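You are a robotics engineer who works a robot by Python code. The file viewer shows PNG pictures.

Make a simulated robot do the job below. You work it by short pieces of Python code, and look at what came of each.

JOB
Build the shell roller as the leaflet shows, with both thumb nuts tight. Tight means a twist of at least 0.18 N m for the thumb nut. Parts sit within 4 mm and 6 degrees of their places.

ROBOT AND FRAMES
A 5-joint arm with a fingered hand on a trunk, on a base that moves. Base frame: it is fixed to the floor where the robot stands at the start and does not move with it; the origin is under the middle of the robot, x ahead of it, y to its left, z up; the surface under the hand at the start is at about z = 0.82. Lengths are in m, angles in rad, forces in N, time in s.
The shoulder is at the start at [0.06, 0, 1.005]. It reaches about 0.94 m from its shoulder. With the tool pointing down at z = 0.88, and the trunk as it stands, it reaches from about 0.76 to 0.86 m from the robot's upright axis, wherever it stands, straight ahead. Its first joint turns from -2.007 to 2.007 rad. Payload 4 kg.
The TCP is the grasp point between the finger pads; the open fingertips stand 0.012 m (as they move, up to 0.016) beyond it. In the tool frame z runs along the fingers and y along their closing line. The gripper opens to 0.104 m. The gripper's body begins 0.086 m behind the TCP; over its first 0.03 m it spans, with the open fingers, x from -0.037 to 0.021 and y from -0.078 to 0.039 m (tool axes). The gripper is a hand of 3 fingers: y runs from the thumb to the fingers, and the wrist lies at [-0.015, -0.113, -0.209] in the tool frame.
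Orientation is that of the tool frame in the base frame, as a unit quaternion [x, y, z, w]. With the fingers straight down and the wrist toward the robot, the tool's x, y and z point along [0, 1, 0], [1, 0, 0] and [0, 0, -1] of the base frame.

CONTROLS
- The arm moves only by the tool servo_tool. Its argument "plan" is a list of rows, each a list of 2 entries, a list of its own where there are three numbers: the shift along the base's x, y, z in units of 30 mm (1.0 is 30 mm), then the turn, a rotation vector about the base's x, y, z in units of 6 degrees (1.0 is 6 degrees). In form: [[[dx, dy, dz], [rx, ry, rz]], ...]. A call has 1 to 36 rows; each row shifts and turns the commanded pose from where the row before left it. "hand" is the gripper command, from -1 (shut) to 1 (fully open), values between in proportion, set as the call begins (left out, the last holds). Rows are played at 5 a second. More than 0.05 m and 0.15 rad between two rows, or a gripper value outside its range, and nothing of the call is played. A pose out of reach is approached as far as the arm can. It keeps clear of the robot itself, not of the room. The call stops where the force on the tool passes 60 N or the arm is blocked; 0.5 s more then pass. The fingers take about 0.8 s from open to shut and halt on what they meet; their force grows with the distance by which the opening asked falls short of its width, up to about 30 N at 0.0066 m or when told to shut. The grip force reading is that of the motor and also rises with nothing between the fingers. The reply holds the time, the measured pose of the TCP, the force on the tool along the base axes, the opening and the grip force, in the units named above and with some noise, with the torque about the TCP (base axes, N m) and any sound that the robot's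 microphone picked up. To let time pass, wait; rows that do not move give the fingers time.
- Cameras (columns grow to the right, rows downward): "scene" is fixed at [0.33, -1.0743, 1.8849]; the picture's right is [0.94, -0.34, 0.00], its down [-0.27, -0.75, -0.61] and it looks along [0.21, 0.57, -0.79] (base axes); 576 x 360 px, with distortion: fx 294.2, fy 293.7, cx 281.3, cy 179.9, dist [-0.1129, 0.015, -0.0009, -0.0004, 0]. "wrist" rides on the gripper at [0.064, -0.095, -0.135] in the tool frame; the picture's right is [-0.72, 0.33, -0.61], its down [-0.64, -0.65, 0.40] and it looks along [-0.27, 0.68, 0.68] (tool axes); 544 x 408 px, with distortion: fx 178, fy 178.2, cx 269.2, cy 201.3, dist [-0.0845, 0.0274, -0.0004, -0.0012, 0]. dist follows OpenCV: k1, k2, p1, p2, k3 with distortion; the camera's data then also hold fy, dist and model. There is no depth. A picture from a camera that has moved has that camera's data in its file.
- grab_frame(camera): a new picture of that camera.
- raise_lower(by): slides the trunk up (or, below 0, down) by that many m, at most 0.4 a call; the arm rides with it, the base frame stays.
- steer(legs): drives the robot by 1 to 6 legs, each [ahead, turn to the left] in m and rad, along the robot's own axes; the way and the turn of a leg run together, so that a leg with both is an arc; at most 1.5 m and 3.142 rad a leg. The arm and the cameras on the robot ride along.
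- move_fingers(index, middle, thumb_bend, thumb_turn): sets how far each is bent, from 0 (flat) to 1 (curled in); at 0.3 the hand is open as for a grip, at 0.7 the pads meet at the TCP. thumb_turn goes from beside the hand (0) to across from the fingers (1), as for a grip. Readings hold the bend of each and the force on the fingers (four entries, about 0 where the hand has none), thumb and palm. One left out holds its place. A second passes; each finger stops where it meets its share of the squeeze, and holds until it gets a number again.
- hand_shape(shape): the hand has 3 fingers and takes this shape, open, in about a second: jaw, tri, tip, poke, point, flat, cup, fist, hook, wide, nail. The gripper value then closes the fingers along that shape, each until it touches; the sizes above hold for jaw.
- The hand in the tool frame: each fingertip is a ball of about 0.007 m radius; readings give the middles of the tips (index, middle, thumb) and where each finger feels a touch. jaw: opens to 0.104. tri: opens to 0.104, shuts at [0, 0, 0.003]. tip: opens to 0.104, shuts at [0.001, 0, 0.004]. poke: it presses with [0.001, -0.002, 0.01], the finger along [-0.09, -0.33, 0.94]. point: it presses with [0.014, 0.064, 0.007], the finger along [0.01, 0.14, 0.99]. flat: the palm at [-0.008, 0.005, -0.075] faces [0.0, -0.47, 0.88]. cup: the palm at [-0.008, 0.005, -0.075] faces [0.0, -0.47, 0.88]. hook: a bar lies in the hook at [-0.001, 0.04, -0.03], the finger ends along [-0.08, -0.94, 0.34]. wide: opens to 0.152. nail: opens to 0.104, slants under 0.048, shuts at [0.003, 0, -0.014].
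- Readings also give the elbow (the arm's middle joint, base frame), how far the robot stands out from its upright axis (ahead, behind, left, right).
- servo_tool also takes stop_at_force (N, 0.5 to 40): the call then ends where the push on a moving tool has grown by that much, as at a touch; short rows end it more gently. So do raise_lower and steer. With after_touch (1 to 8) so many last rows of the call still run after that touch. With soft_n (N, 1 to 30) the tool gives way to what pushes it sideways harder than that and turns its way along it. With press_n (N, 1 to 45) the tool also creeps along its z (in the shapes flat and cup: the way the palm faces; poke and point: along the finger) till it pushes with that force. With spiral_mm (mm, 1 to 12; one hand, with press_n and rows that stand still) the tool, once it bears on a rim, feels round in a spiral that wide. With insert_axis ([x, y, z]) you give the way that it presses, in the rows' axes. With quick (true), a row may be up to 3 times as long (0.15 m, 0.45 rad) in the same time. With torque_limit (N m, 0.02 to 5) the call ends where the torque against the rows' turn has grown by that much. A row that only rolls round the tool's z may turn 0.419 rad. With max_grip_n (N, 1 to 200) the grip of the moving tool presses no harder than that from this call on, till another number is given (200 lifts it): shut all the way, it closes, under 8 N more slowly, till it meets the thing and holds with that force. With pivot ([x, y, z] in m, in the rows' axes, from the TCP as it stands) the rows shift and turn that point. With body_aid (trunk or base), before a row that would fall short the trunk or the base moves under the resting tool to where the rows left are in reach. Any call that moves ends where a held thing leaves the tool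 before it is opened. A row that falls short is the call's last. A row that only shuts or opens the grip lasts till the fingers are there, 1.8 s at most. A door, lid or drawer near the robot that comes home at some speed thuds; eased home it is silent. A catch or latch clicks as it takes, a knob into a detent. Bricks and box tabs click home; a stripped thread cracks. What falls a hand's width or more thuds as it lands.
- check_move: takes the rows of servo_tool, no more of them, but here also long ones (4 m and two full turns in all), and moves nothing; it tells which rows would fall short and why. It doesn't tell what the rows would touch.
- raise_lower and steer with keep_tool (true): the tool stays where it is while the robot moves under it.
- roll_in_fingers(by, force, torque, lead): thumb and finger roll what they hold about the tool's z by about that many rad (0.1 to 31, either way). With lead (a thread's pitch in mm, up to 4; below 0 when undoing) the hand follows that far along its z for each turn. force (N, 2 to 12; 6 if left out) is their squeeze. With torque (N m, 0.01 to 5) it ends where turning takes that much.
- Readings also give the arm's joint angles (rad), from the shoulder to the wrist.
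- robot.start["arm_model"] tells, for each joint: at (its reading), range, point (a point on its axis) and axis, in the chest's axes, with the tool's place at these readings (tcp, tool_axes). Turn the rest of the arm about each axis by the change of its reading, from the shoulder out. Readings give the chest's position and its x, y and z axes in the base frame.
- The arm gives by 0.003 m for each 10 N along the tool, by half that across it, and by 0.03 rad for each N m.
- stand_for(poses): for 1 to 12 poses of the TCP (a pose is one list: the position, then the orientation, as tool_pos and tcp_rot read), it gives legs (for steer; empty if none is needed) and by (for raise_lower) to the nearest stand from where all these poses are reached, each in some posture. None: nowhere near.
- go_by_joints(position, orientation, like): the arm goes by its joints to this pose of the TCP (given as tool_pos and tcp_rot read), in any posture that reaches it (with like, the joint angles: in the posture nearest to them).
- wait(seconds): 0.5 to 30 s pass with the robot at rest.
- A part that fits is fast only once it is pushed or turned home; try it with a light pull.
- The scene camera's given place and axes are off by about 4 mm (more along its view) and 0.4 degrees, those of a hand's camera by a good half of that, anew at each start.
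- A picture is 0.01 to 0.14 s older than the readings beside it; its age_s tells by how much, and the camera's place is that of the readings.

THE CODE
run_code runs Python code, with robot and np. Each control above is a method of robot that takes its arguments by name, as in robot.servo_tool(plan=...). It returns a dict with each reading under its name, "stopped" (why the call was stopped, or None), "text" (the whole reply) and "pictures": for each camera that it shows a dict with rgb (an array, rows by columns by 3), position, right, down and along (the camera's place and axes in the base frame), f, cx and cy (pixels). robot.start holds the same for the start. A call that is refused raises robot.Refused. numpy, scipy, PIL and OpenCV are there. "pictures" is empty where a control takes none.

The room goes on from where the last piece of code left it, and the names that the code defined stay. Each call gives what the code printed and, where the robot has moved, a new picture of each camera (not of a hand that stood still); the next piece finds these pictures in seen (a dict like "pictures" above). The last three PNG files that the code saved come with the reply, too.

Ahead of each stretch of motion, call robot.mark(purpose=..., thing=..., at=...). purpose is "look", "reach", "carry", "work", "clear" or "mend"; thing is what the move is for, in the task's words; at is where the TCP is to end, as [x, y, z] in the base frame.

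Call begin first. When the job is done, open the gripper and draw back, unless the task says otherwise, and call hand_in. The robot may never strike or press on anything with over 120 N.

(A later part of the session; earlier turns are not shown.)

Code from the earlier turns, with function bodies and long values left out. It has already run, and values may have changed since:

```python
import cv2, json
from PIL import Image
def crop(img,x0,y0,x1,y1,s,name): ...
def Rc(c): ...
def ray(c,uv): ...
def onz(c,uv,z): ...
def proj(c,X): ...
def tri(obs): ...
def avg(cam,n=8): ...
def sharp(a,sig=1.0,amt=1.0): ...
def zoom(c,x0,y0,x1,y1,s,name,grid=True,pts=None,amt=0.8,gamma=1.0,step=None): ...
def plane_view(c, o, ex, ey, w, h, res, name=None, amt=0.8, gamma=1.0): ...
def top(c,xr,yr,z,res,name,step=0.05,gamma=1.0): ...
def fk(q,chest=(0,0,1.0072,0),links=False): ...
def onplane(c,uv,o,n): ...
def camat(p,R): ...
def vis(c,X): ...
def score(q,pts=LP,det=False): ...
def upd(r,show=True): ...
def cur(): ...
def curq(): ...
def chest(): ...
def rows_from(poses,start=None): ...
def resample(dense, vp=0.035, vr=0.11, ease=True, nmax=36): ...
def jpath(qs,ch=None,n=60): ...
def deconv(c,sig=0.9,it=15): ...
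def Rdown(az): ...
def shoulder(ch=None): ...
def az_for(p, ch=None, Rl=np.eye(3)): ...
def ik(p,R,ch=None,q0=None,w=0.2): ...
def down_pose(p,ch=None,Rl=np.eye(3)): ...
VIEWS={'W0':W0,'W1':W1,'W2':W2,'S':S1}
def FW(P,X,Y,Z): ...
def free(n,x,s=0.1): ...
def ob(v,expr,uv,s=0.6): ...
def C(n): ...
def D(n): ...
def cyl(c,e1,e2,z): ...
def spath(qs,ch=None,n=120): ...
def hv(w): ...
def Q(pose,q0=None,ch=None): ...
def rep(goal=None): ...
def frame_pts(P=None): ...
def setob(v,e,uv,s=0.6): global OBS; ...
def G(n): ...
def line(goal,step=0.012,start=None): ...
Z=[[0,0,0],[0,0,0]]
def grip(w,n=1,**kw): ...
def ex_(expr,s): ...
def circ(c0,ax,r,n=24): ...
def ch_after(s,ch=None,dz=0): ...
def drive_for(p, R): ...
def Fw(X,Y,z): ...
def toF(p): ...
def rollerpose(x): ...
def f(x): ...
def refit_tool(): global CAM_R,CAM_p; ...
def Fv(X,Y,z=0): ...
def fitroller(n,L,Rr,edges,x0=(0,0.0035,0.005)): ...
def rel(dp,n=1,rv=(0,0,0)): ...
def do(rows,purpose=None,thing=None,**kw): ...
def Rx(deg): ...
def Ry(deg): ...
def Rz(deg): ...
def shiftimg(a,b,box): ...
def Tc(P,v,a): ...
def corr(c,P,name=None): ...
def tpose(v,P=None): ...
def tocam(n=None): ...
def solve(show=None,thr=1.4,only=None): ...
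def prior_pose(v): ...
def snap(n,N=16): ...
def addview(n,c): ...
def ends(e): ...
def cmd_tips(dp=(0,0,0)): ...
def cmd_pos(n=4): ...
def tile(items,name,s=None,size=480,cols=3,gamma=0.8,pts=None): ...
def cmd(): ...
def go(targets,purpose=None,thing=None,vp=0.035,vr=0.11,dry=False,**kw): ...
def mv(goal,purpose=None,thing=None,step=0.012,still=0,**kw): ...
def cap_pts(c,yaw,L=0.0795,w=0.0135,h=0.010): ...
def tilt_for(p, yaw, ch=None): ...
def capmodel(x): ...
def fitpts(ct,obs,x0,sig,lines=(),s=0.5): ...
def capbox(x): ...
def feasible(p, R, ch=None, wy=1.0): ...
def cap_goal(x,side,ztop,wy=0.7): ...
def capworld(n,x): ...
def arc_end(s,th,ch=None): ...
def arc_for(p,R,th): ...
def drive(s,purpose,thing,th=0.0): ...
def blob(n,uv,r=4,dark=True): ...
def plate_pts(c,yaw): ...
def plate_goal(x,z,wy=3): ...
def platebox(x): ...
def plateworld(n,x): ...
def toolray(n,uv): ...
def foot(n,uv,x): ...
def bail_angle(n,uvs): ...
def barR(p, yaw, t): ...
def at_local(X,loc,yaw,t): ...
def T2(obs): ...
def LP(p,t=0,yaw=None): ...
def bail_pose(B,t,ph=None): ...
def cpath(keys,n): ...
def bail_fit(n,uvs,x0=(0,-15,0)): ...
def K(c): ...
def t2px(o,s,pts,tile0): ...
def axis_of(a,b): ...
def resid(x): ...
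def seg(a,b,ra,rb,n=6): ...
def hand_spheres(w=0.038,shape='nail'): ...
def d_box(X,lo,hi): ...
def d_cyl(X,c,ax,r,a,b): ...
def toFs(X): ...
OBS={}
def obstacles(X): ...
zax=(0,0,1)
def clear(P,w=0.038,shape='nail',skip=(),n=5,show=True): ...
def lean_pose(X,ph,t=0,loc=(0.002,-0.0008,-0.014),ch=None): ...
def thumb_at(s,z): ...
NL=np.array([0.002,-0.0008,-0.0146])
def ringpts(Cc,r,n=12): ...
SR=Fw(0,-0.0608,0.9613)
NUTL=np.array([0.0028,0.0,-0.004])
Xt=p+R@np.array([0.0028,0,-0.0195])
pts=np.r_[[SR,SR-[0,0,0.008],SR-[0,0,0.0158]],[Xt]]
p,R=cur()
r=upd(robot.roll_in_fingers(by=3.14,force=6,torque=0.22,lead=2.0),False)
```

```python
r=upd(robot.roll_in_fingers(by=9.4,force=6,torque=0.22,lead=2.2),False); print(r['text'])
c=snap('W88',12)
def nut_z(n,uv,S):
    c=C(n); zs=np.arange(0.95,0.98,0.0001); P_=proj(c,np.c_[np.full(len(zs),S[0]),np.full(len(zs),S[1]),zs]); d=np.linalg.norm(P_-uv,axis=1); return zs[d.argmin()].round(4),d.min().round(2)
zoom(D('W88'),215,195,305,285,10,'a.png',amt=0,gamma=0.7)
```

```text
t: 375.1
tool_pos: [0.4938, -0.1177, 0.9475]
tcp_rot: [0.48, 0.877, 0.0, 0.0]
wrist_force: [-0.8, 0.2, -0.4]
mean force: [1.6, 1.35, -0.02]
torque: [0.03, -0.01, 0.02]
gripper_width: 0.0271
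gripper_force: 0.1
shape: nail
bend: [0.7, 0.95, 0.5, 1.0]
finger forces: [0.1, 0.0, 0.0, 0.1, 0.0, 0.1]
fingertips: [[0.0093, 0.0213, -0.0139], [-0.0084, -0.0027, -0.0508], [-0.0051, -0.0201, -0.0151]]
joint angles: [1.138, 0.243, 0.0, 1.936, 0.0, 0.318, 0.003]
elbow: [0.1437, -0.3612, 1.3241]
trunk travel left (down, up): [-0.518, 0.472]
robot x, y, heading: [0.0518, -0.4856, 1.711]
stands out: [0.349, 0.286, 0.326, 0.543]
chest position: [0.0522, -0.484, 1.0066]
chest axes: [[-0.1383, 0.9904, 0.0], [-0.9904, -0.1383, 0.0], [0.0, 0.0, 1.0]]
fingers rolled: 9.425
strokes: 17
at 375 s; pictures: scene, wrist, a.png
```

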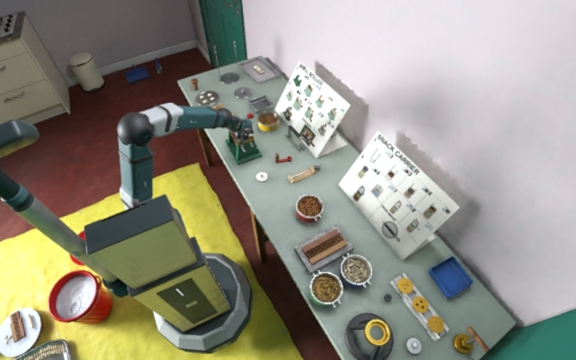

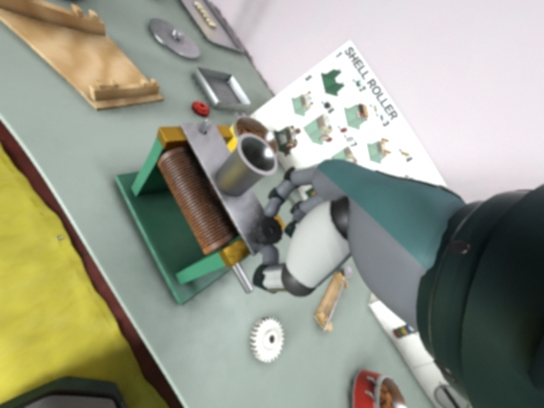

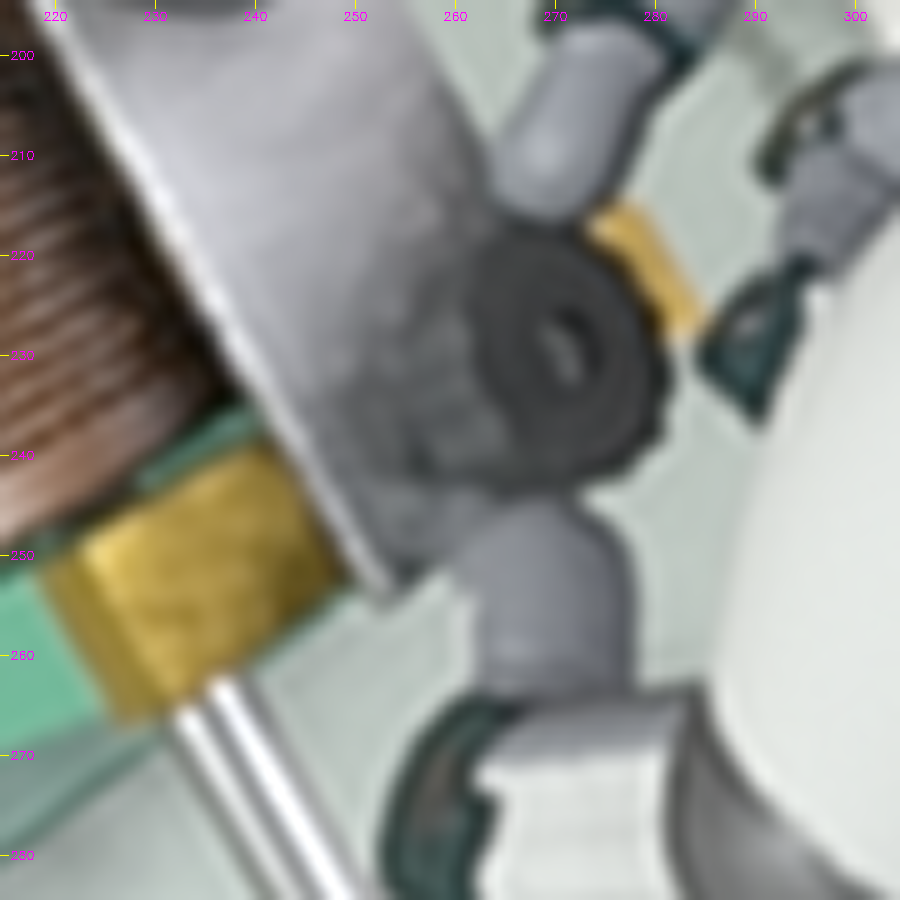

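```python
print(nut_z('W86',(271.3,229.5),[0.4928,-0.1154]),nut_z('W87',(270.5,229.3),[0.4928,-0.1154]),nut_z('W88',(271.2,229.5),[0.4928,-0.1154]))
r=upd(robot.roll_in_fingers(by=25,force=6,torque=0.24,lead=1.4),False); print(r['text'])
c=snap('W89',12)
zoom(D('W89'),215,195,305,285,10,'a.png',amt=0,gamma=0.7)
```

```text
(np.float64(0.9676), np.float64(0.19)) (np.float64(0.9663), np.float64(0.38)) (np.float64(0.9636), np.float64(0.09))
t: 409.4
tool_pos: [0.4934, -0.1183, 0.9436]
tcp_rot: [0.48, 0.877, 0.001, 0.0]
wrist_force: [-0.2, 0.6, 0.8]
mean force: [0.44, 0.01, 0.33]
torque: [-0.03, -0.02, -0.01]
gripper_width: 0.0213
gripper_force: 4.1
shape: nail
bend: [0.71, 0.99, 0.5, 1.0]
finger forces: [3.5, 0.1, 0.1, 0.1, 2.8, 0.0]
fingertips: [[0.0017, 0.0192, -0.0128], [-0.0078, -0.0027, -0.056], [0.0018, -0.018, -0.0146]]
touch: [[0.0032, 0.0131, -0.0129], -, [0.0023, -0.0116, -0.0155]]
joint angles: [1.138, 0.248, 0.0, 1.939, 0.0, 0.309, 0.003]
elbow: [0.1449, -0.3599, 1.3264]
trunk travel left (down, up): [-0.518, 0.472]
robot x, y, heading: [0.0518, -0.4855, 1.711]
stands out: [0.339, 0.286, 0.326, 0.545]
chest position: [0.0522, -0.4839, 1.0066]
chest axes: [[-0.1383, 0.9904, 0.0], [-0.9904, -0.1383, 0.0001], [0.0001, 0.0, 1.0]]
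fingers rolled: 8.133
strokes: 13
stopped: the wrist has no room to roll
at 409 s; pictures: scene, wrist, a.png
```

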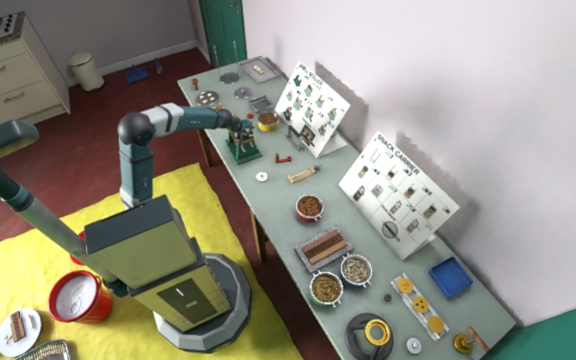

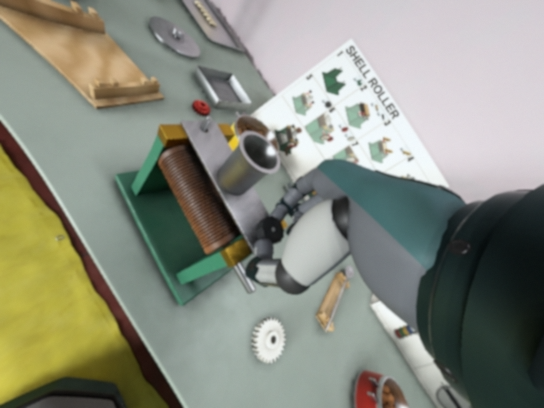

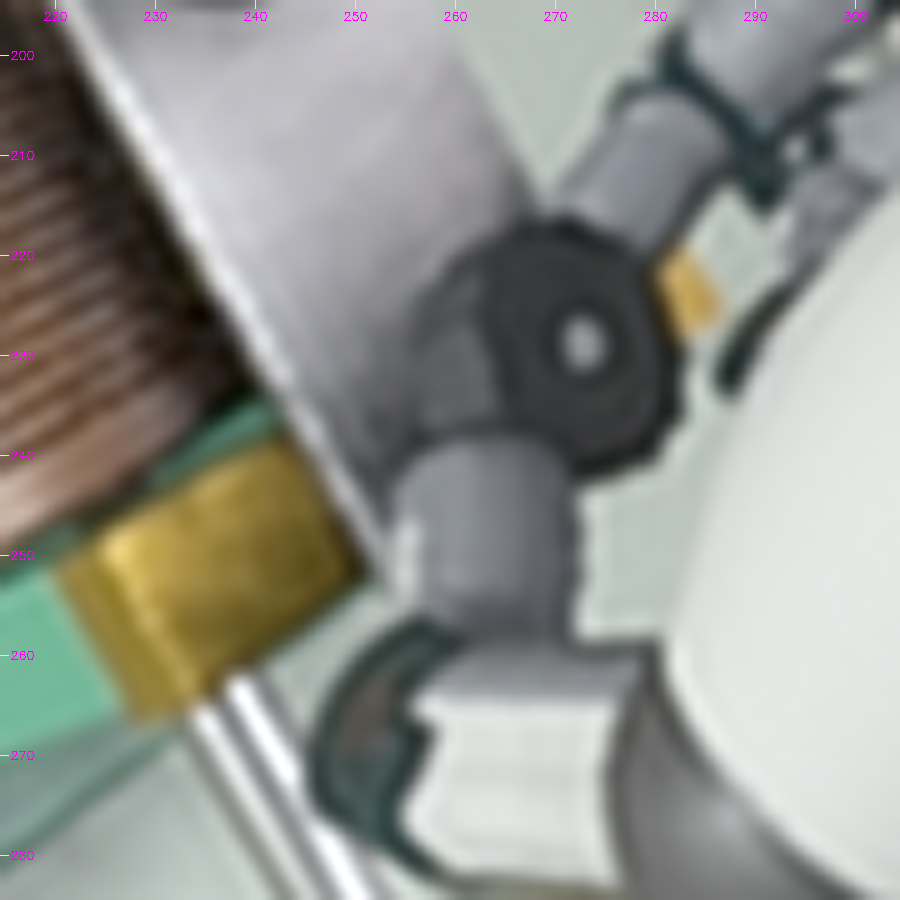

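```python
print(nut_z('W89',(272.8,229),[0.4928,-0.1154]))
p,R=cur(); NLc=np.array([0.002,0.0005,-0.014]); Xc=p+R@NLc; print(Xc,cmd_pos())
SK2=(('thumb','stud'),('index','stud'))
for ph in (-20,-15,-10,0,10,20,25):
    P=lean_pose(Xc-[0,0,0.0012],ph,0,NLc); print(ph,np.degrees(np.arctan2(P[1][1,1],P[1][0,1])).round(1),end=' '); clear(P,w=0.022,skip=SK2,n=6)
def tq(n=6):
    T=[];F=[]
    for i in range(n):
        r=robot.grab_frame(camera='scene'); 
        if 'torque' in r: T.append(r['torque']); F.append(r['wrist_force'])
    return np.mean(T,0).round(3) if T else None,np.mean(F,0).round(2) if F else None
r=robot.grab_frame(camera='scene'); print([k for k in r if k!='pictures'])
```

```text
(np.float64(0.962), np.float64(0.58))
[ 0.4927 -0.1164  0.9576] [ 0.4935 -0.1178  0.9443]
-20 58.8 [(-5.7, 'index', 'tube'), (3.9, 'index', 'plate'), (4.5, 'thumb', 'plate'), (7.8, 'index', 'wall'), (7.9, 'middle', 'stud'), (9.1, 'thumb', 'wall')]
-15 52.9 [(1.6, 'index', 'tube'), (3.9, 'index', 'plate'), (4.1, 'thumb', 'plate'), (7.4, 'index', 'wall'), (7.8, 'middle', 'stud'), (8.5, 'thumb', 'wall')]
-10 46.5 [(3.9, 'index', 'plate'), (3.9, 'thumb', 'plate'), (7.1, 'index', 'wall'), (7.8, 'middle', 'stud'), (7.9, 'thumb', 'wall'), (9.3, 'index', 'tube')]
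0 32.7 [(3.9, 'index', 'plate'), (3.9, 'thumb', 'plate'), (6.9, 'index', 'wall'), (7.0, 'thumb', 'wall'), (8.0, 'middle', 'stud'), (13.1, 'index', 'roller')]
10 19.0 [(3.9, 'index', 'plate'), (3.9, 'thumb', 'plate'), (6.9, 'index', 'wall'), (6.9, 'thumb', 'wall'), (8.6, 'middle', 'stud'), (13.7, 'index', 'roller')]
20 7.1 [(3.9, 'index', 'plate'), (3.9, 'thumb', 'plate'), (6.9, 'index', 'wall'), (6.9, 'thumb', 'wall'), (9.4, 'middle', 'stud'), (14.9, 'thumb', 'roller')]
25 2.1 [(3.9, 'index', 'plate'), (3.9, 'thumb', 'plate'), (6.9, 'index', 'wall'), (6.9, 'thumb', 'wall'), (9.9, 'middle', 'stud'), (14.2, 'thumb', 'roller')]
['stopped', 'text', 'taken']
at 409 s; pictures: scene, wrist
```

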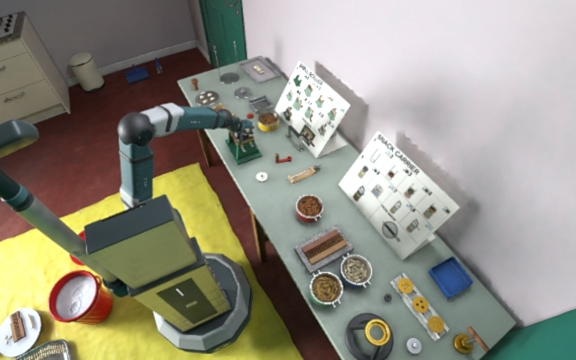

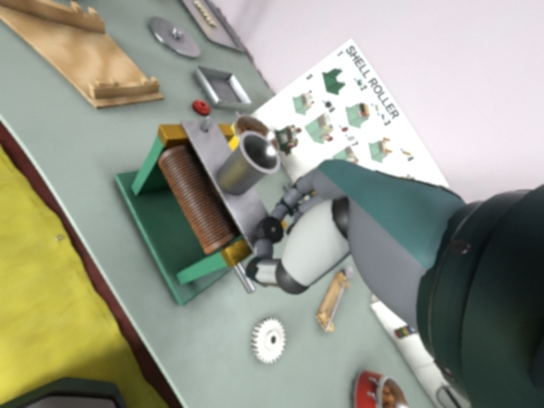

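```python
robot.mark(purpose='work',thing='thumb nut',at=list(map(float,cur()[0])))
r=grip(None,2,max_grip_n=24)
Xc=cmd_pos()+cur()[1]@NLc
def twist(ph0,ph1,dph=2.0,still=2,**kw):
    n=int(round(abs(ph1-ph0)/dph)); poses=[lean_pose(Xc,ph0+(ph1-ph0)*k/n,0,NLc) for k in range(1,n+1)]
    r=upd(robot.servo_tool(plan=rows_from(poses,cmd())+[Z]*still,**kw),False); rep(poses[-1]); print(r['fingertips'],r['finger forces']); return r
r=twist(0,8,torque_limit=0.28)
c=snap('W90',8)
zoom(D('W90'),215,195,305,285,10,'a.png',amt=0,gamma=0.7)
```

```text
t 410.2 stop=None p=[ 0.4943 -0.1187  0.9435] F=[0.4, -0.3, -0.1] T=[0.02, -0.01, -0.01] w=0.0214 g=11.0
   > mean force: [1.08, -0.14, 0.2]
   > touch: [[0.003, 0.0142, -0.0144], -, [0.0019, -0.0124, -0.0146]]
[[0.0022, 0.0177, -0.0145], [-0.0084, -0.0034, -0.0581], [0.0036, -0.0173, -0.0159]] [8.4, 0.0, 0.0, 0.0, 8.3, 0.1]
t 411.7 stop=None p=[ 0.4928 -0.1147  0.9433] F=[0.1, -2.1, 1.2] T=[-0.01, 0.01, 0.07] w=0.0194 g=24.1 err mm [-0.2  1.2 -0.5] deg [-0.1 -0.2  0.3]
   > mean force: [0.79, -0.68, 0.17]
   > touch: [[0.0027, 0.013, -0.0137], -, [0.0023, -0.0123, -0.0127]]
[[0.0033, 0.0162, -0.014], [-0.0079, -0.0019, -0.0581], [0.0009, -0.0167, -0.0148]] [19.6, 0.1, 0.0, 0.0, 19.5, 0.1]
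at 412 s; pictures: scene, wrist, a.png
```

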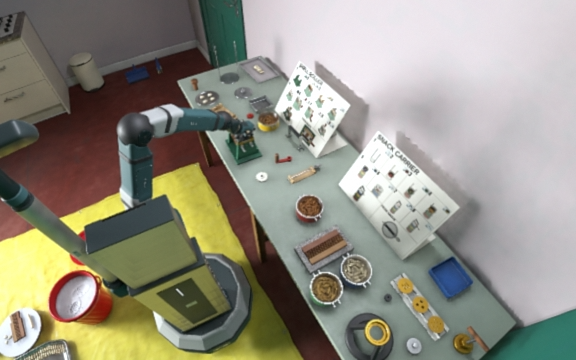

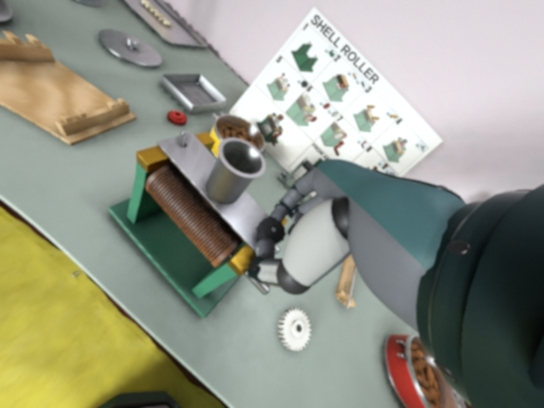

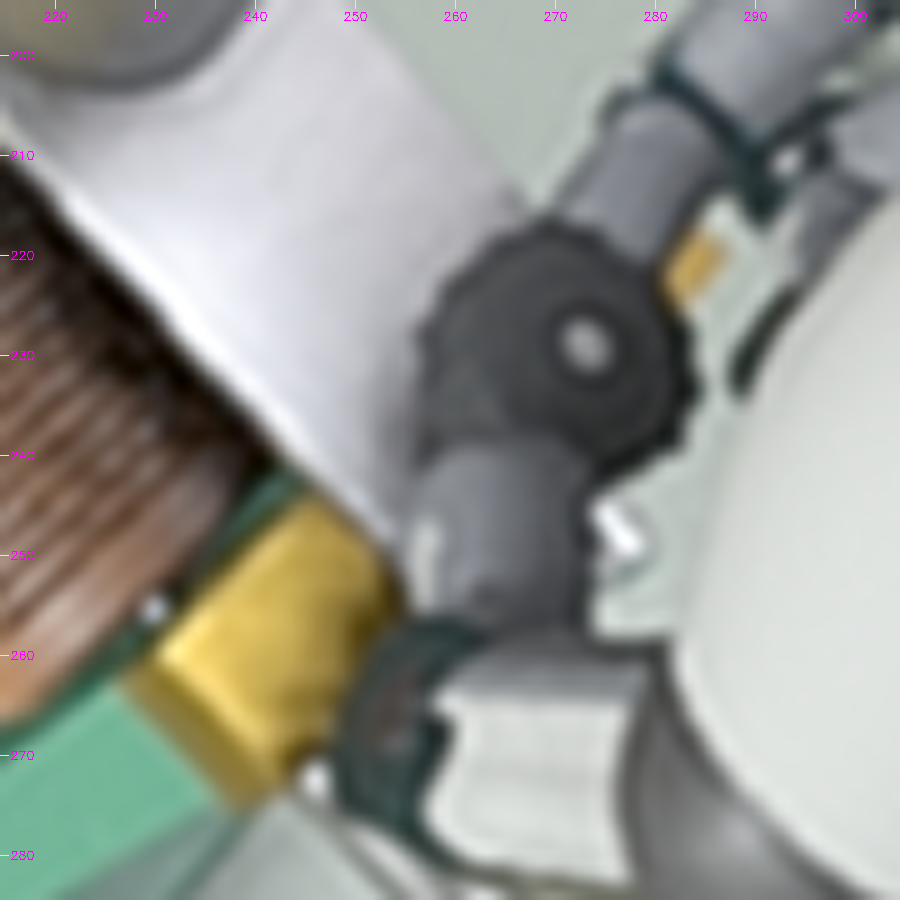

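```python
r=twist(8,22,torque_limit=0.22)
c=snap('W91',8)
zoom(D('W91'),215,195,305,285,10,'a.png',amt=0,gamma=0.7)
r=upd(robot.wait(seconds=0.5),False); rep()
```

```text
t 414.7 stop=None p=[ 0.4914 -0.1104  0.9422] F=[2.6, 0.8, 0.8] T=[0.01, -0.04, 0.21] w=0.0189 g=23.6 err mm [-1.2  1.9 -2. ] deg [ 0.1 -0.1  0.4]
   > mean force: [2.43, -0.1, -0.01]
   > touch: [[0.0022, 0.0142, -0.0137], -, [0.0021, -0.0111, -0.0141]]
[[0.0016, 0.0165, -0.0144], [-0.0079, -0.0019, -0.0581], [0.0006, -0.0163, -0.0156]] [23.6, 0.0, 0.0, 0.0, 22.4, 0.0]
t 415.2 stop=None p=[ 0.4913 -0.1104  0.9422] F=[3.0, -1.2, -0.4] T=[0.01, -0.02, 0.24] w=0.0189 g=24.0
   > mean force: [2.69, -0.37, -0.05]
   > touch: [[0.0019, 0.0141, -0.0142], -, [0.0017, -0.0109, -0.0147]]
at 415 s; pictures: scene, wrist, a.png
```

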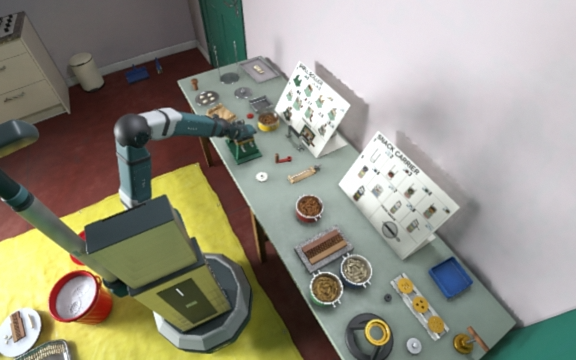

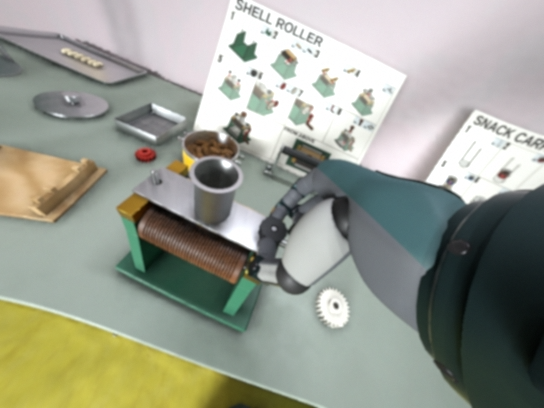

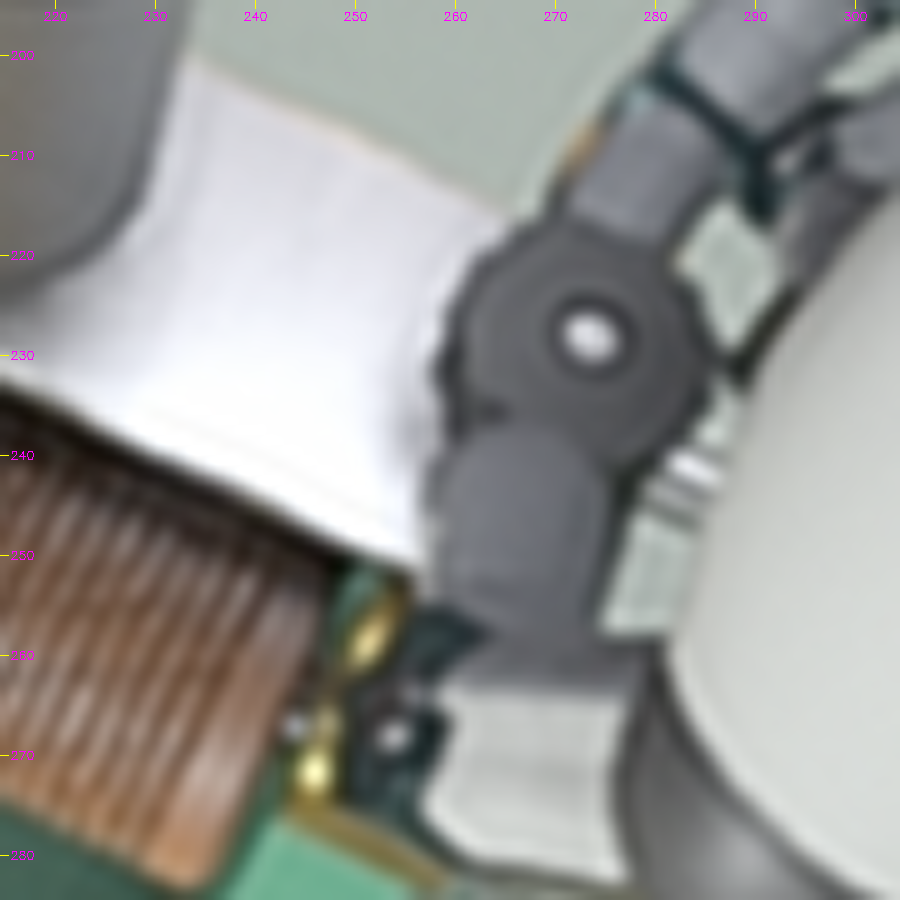

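```python
clear(lean_pose(Xc,32,0,NLc),w=0.02,skip=SK2,n=8)
r=twist(22,31,dph=2.25,torque_limit=0.15)
Ts=[r['torque']]
for i in range(2):
    r=upd(robot.wait(seconds=0.5),False); rep(); Ts.append(r['torque'])
print(np.mean(Ts,0))
c=snap('W92',8)
zoom(D('W92'),215,195,305,285,10,'a.png',amt=0,gamma=0.7)
```

```text
[(5.5, 'index', 'plate'), (5.5, 'thumb', 'plate'), (8.5, 'index', 'wall'), (8.5, 'thumb', 'wall'), (10.0, 'middle', 'stud'), (13.6, 'middle', 'plate'), (15.0, 'thumb', 'roller'), (17.6, 'index', 'roller')]
t 416.5 stop=None p=[ 0.4923 -0.1088  0.944 ] F=[2.5, 2.9, -0.2] T=[-0.02, -0.05, 0.26] w=0.0188 g=23.9 err mm [-0.9  1.3 -0.9] deg [-0.  -0.1  0.3]
   > mean force: [3.27, 1.37, 0.03]
   > touch: [[0.0021, 0.0147, -0.0141], -, [0.0021, -0.0104, -0.014]]
[[0.0016, 0.0165, -0.0144], [-0.0079, -0.0019, -0.0581], [0.0006, -0.0163, -0.0156]] [24.8, 0.0, 0.0, 0.1, 21.9, 0.0]
t 417.0 stop=None p=[ 0.4923 -0.1088  0.944 ] F=[2.4, 1.7, -0.4] T=[-0.03, -0.07, 0.28] w=0.0187 g=24.0
   > mean force: [2.92, 1.99, 0.28]
   > touch: [[0.002, 0.0137, -0.0139], -, [0.002, -0.0109, -0.014]]
t 417.5 stop=None p=[ 0.4923 -0.1089  0.944 ] F=[2.9, 2.1, 0.6] T=[-0.05, -0.07, 0.23] w=0.0187 g=24.0
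   > mean force: [2.77, 2.15, -0.25]
   > touch: [[0.0027, 0.0136, -0.0141], -, [0.0023, -0.0108, -0.0129]]
[-0.0333 -0.0633  0.2567]
at 418 s; pictures: scene, wrist, a.png
```

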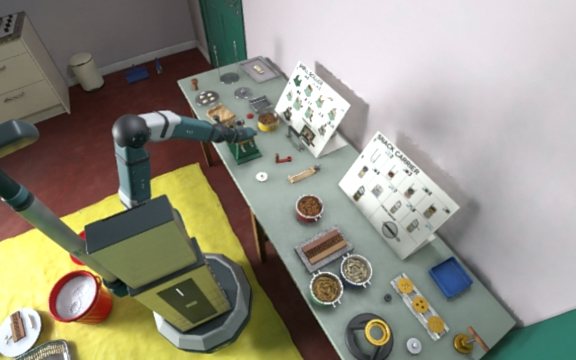

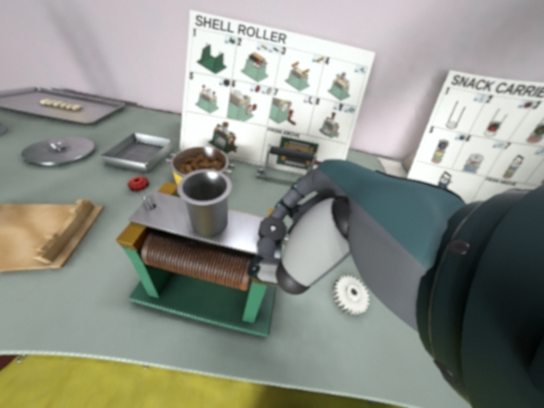

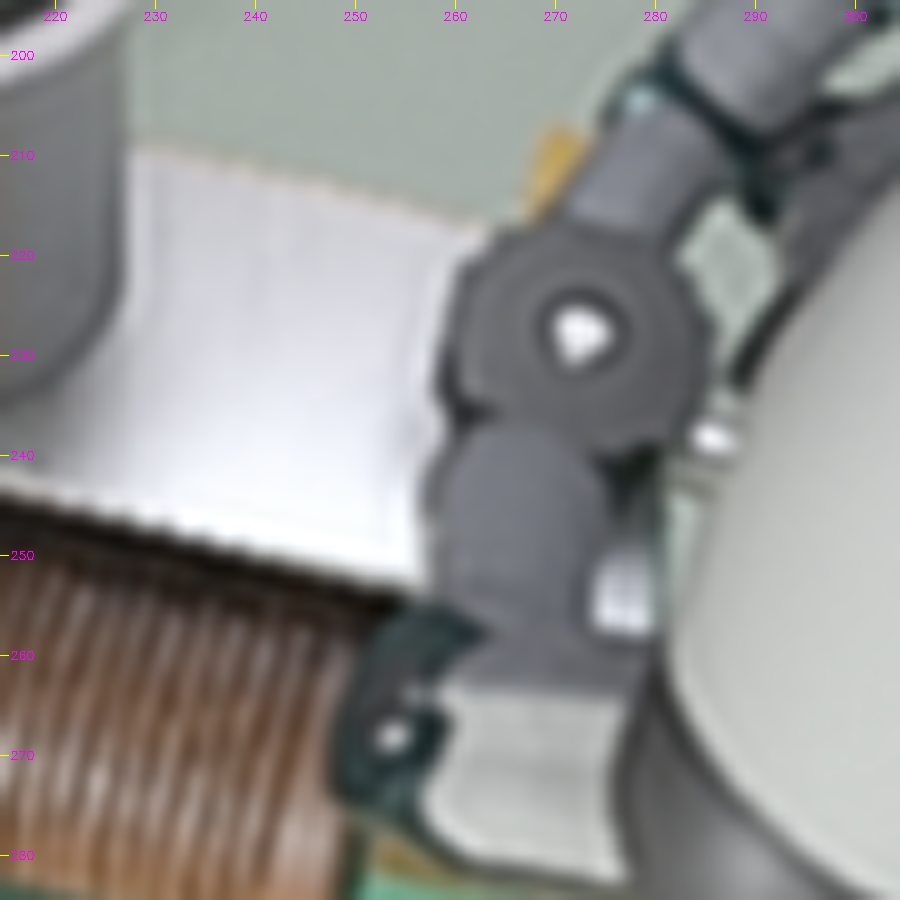

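```python
FP=frame_pts()
zoom(D('W92'),110,150,310,350,5,'a.png',amt=0,gamma=0.8,pts=proj(C('W92'),FP))
zoom(D('W89'),100,110,300,310,5,'b.png',amt=0,gamma=0.8,pts=proj(C('W89'),FP))
s=avg('scene',32); addview('S9',s)
a=np.concatenate([VIEWS['S8']['rgbf'][125:175,220:275],s['rgbf'][125:175,220:275]],1)
Image.fromarray(np.clip(cv2.resize(sharp(a,1.0,1.0),None,fx=11,fy=11,interpolation=cv2.INTER_CUBIC),0,255).astype(np.uint8)).save('c.png')
```

```text
at 418 s; pictures: a.png, b.png, c.png
```

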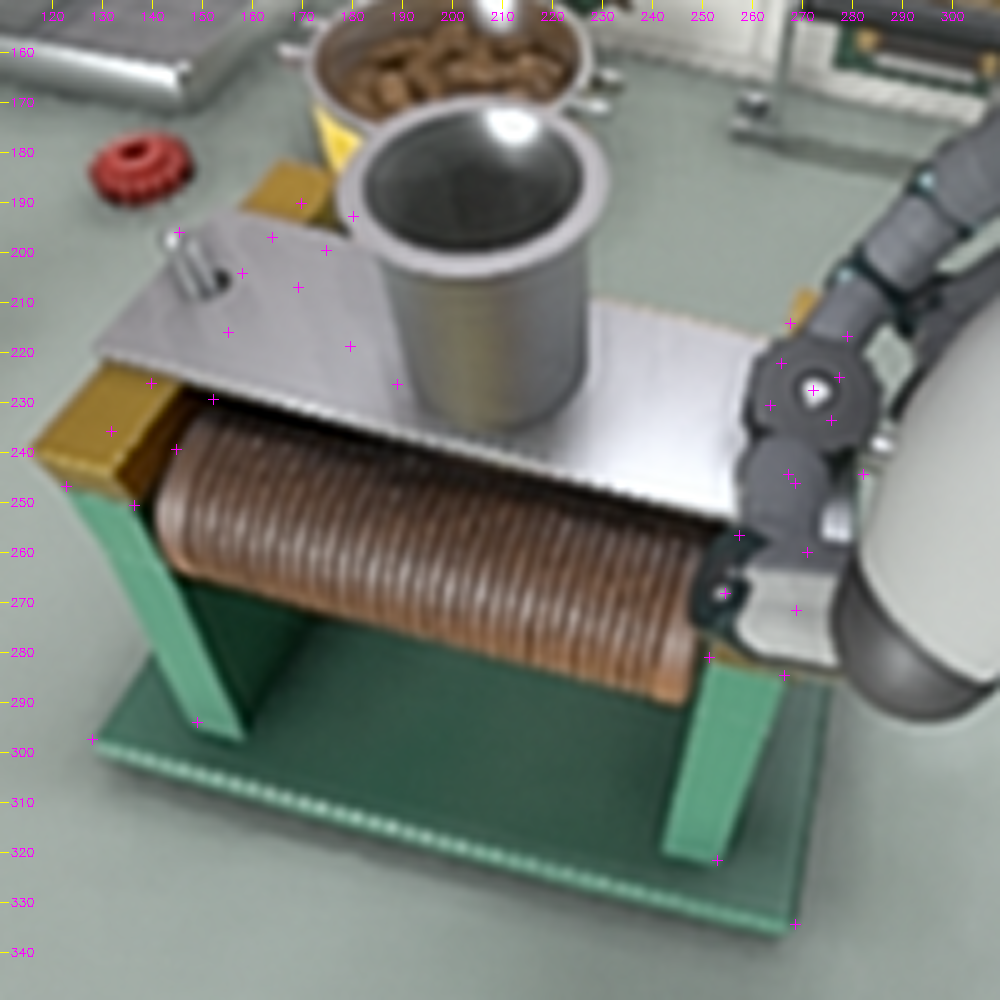

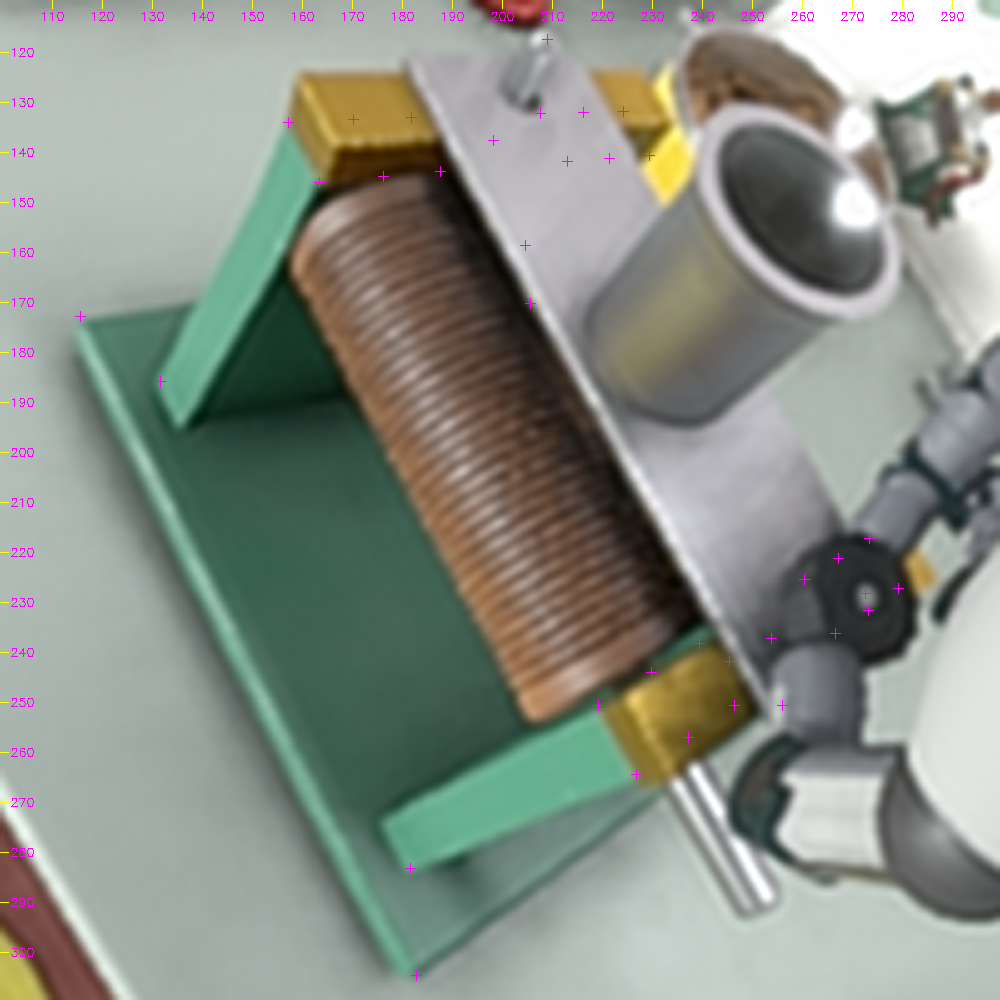

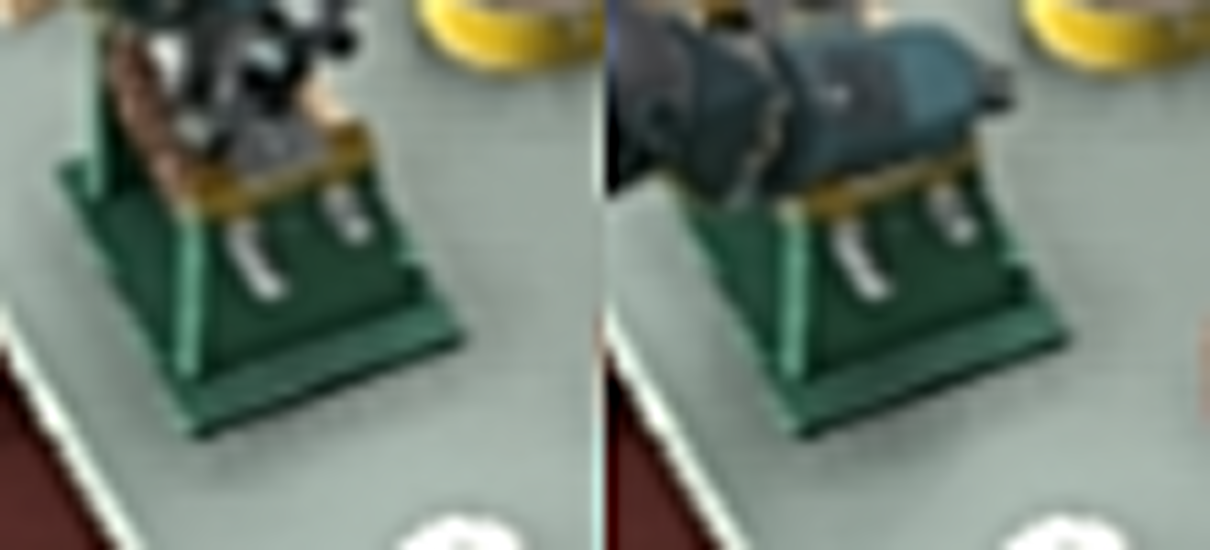

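```python
top(C('S9'),(0.45,1.05),(-1.25,-0.55),0.83,0.0006,'a.png',0.05,0.9)
zoom(VIEWS['S9'],290,220,470,360,6,'b.png',amt=1.0,gamma=0.9)
print(onz(C('S9'),(388,298),0.837))
```

```text
[[ 0.7739 -0.9388  0.837 ]]
at 418 s; pictures: a.png, b.png
```

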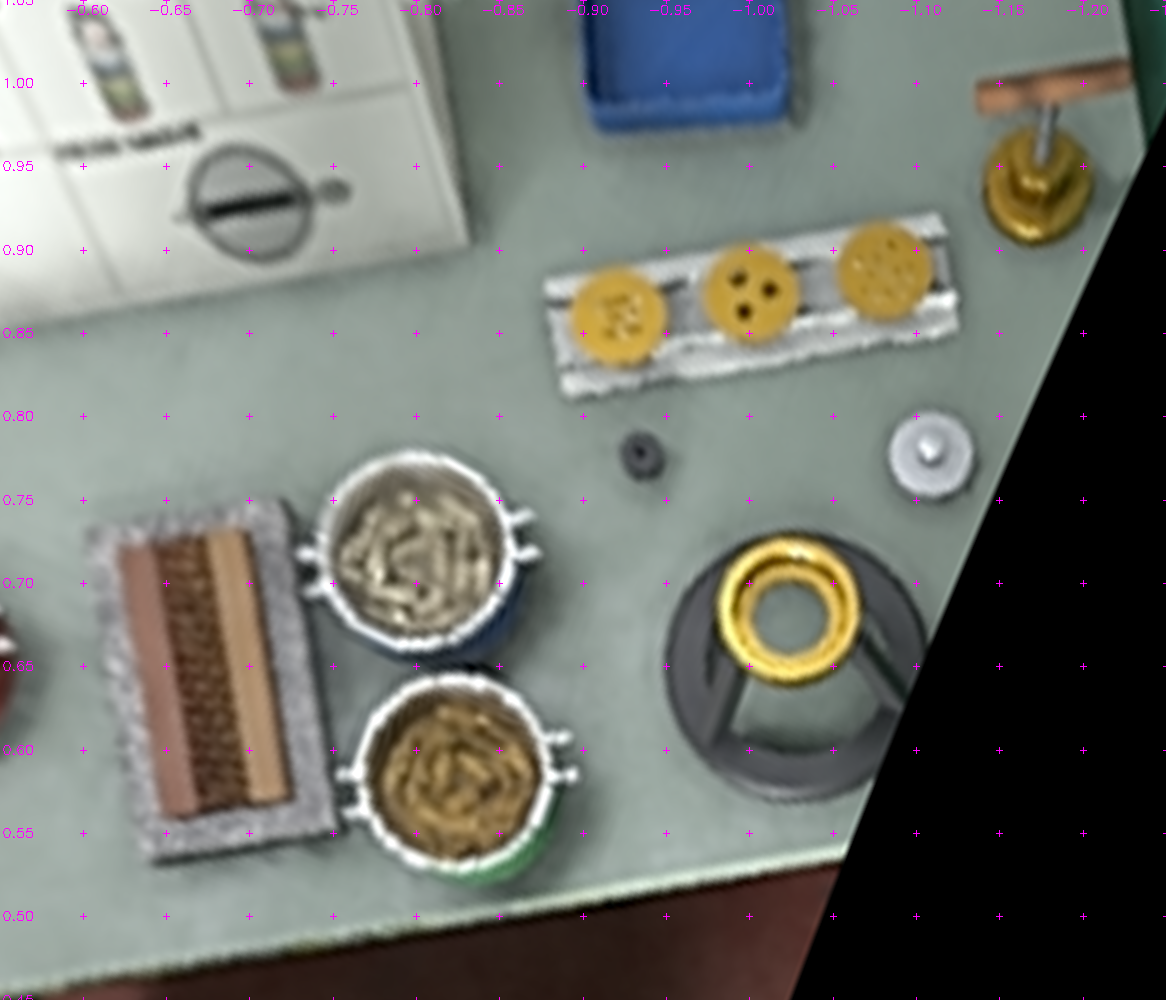

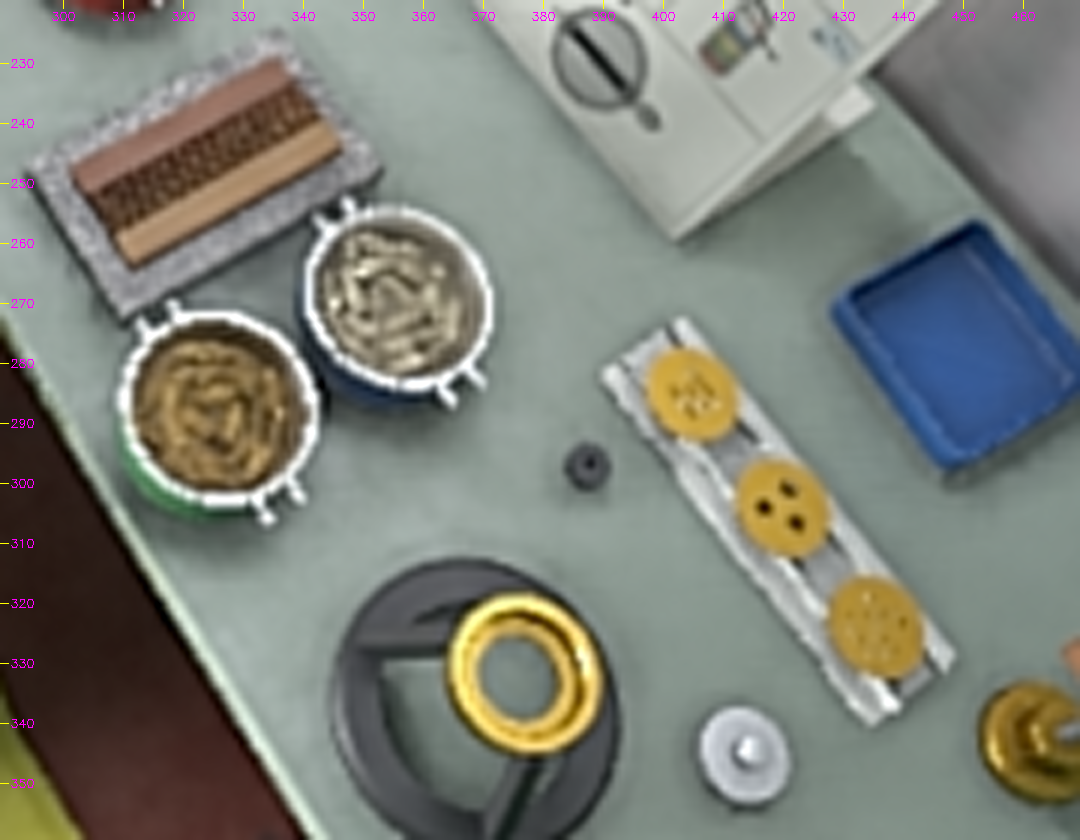

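```python
OBS.update({'nutR':((0.4928,-0.1154,0),zax,0.0125,0.9455,0.962),'bbowl':((0.697,-0.813,0),zax,0.062,0.82,0.887),'gbowl':((0.57,-0.83,0),zax,0.062,0.82,0.887),'press':((0.65,-1.03,0),zax,0.045,0.82,0.94),'pressb':((0.65,-1.03,0),zax,0.082,0.82,0.86)})
N2=np.array([0.776,-0.937,0.837])
robot.mark(purpose='clear',thing='thumb nut',at=list(map(float,cur()[0]+[0,0,0.035])))
r=grip(0.034,1)
ds=-0.24; ch1=arc_end(ds,0); dv=np.r_[ch1[:2]-chest()[:2],0]
Ph=lean_pose(N2+[-0.004,0.002,0.085],0,0,NL,ch1); Ph0=(Ph[0]-dv,Ph[1]); print(Ph0[0],ik(*Ph0))
P1=lean_pose(Xc+[0,-0.003,0.035],29,0,NLc)
P2=lean_pose([0.60,-0.36,1.0],12,0,NLc)
poses=go([P1,P2,Ph0],dry=True)
print(sorted(clear(P,w=0.034,show=False)[0] for P in poses)[:4])
```

```text
t 418.6 stop=None p=[ 0.4915 -0.1114  0.943 ] F=[-1.1, 0.6, -0.3] T=[0.01, 0.03, -0.04] w=0.0350 g=0.0
   > mean force: [0.93, 1.16, -0.67]
[[0.0021, 0.0251, -0.0141], [-0.0081, -0.0034, -0.0507], [0.0015, -0.0257, -0.0147]] [0.1, 0.0, 0.0, 0.0, 0.0, 0.0]
[ 0.7388 -0.6995  0.9074] (array([1.9548, 0.8544, 1.0557, 0.5867, 0.0217]), np.float64(0.11386765528713758), np.float64(0.13487302288563402))
IK off [ 0.7388 -0.6995  0.9074] 0.1139 0.1349 [1.9548 0.8544 1.0557 0.5867 0.0217]
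19 rows; q end [1.9548 0.8544 1.0557 0.5867 0.0217]
[ 0.493 -0.111  0.961] low 0.946
[ 0.496 -0.119  0.981] low 0.967
[ 0.515 -0.148  0.982] low 0.968
[ 0.531 -0.179  0.982] low 0.968
[ 0.546 -0.21   0.981] low 0.968
[ 0.559 -0.243  0.981] low 0.968
[ 0.572 -0.275  0.981] low 0.968
[ 0.583 -0.308  0.982] low 0.969
[ 0.593 -0.341  0.984] low 0.971
[ 0.606 -0.373  0.988] low 0.976
[ 0.623 -0.404  0.989] low 0.978
[ 0.642 -0.433  0.987] low 0.976
[ 0.663 -0.46   0.982] low 0.971
[ 0.684 -0.486  0.973] low 0.962
[ 0.705 -0.512  0.962] low 0.951
[ 0.725 -0.537  0.948] low 0.937
[ 0.744 -0.561  0.932] low 0.921
[ 0.759 -0.579  0.917] low 0.906
[ 0.766 -0.589  0.907] low 0.897
every row is in reach
fingertips at the last pose, as now bent (base frame): [[0.791, -0.594, 0.922], [0.761, -0.597, 0.957], [0.742, -0.581, 0.922]]
[(9.0, 'index', 'nutR'), (27.0, 'thumb', 'nutR'), (34.2, 'thumb', 'nutR'), (52.4, 'thumb', 'rbowl')]
at 419 s; pictures: scene, wrist
```

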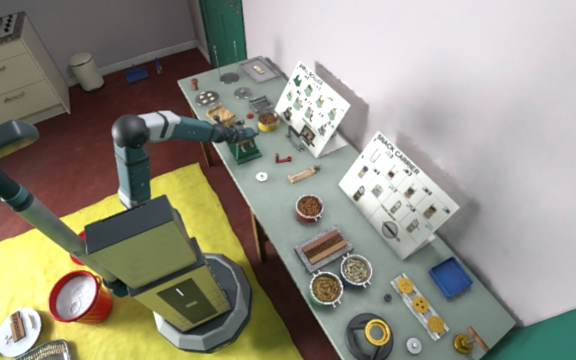

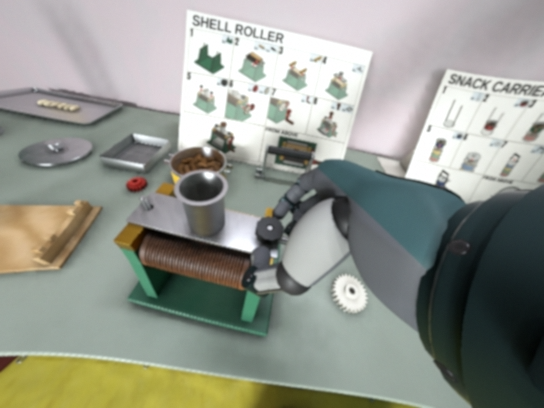

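```python
top(C('S9'),(-0.6,0.6),(-1.6,-0.2),0.0,0.0015,'a.png',0.2,0.9)
L=[]
for n in VIEWS:
    if n.startswith('W'):
        uv=proj(C(n),[[0.1,-1.25,0.0]])[0]
        if 0<uv[0]<544 and 0<uv[1]<408: L.append((n,uv.round(0).tolist()))
print(L)
```

```text
[('W0', [298.0, 312.0]), ('W16', [268.0, 404.0]), ('W18', [293.0, 343.0]), ('W19', [292.0, 347.0]), ('W20', [294.0, 351.0]), ('W41', [320.0, 328.0])]
at 419 s; pictures: a.png
```

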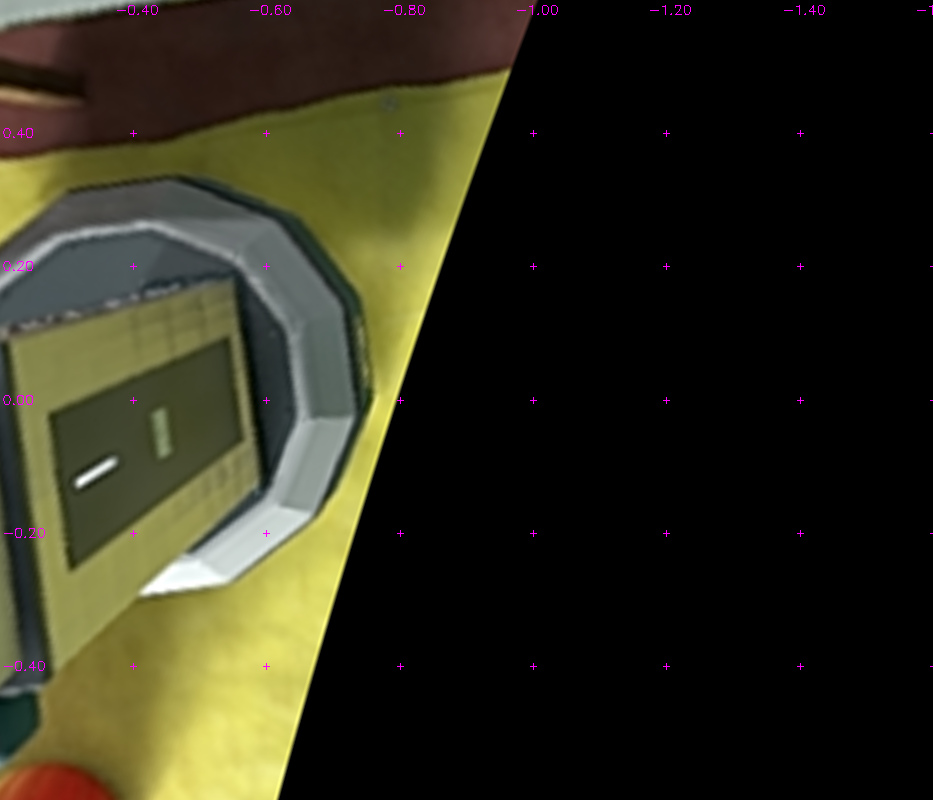

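```python
ims=[]
for n in ('W0','W18','W41'):
    top(C(n),(-0.6,0.7),(-1.8,-0.4),0.0,0.003,'t.png',0.2,0.8); ims.append(np.array(Image.open('t.png')))
Image.fromarray(np.concatenate(ims,1)).save('a.png')
```

```text
at 419 s; pictures: t.png, a.png
```

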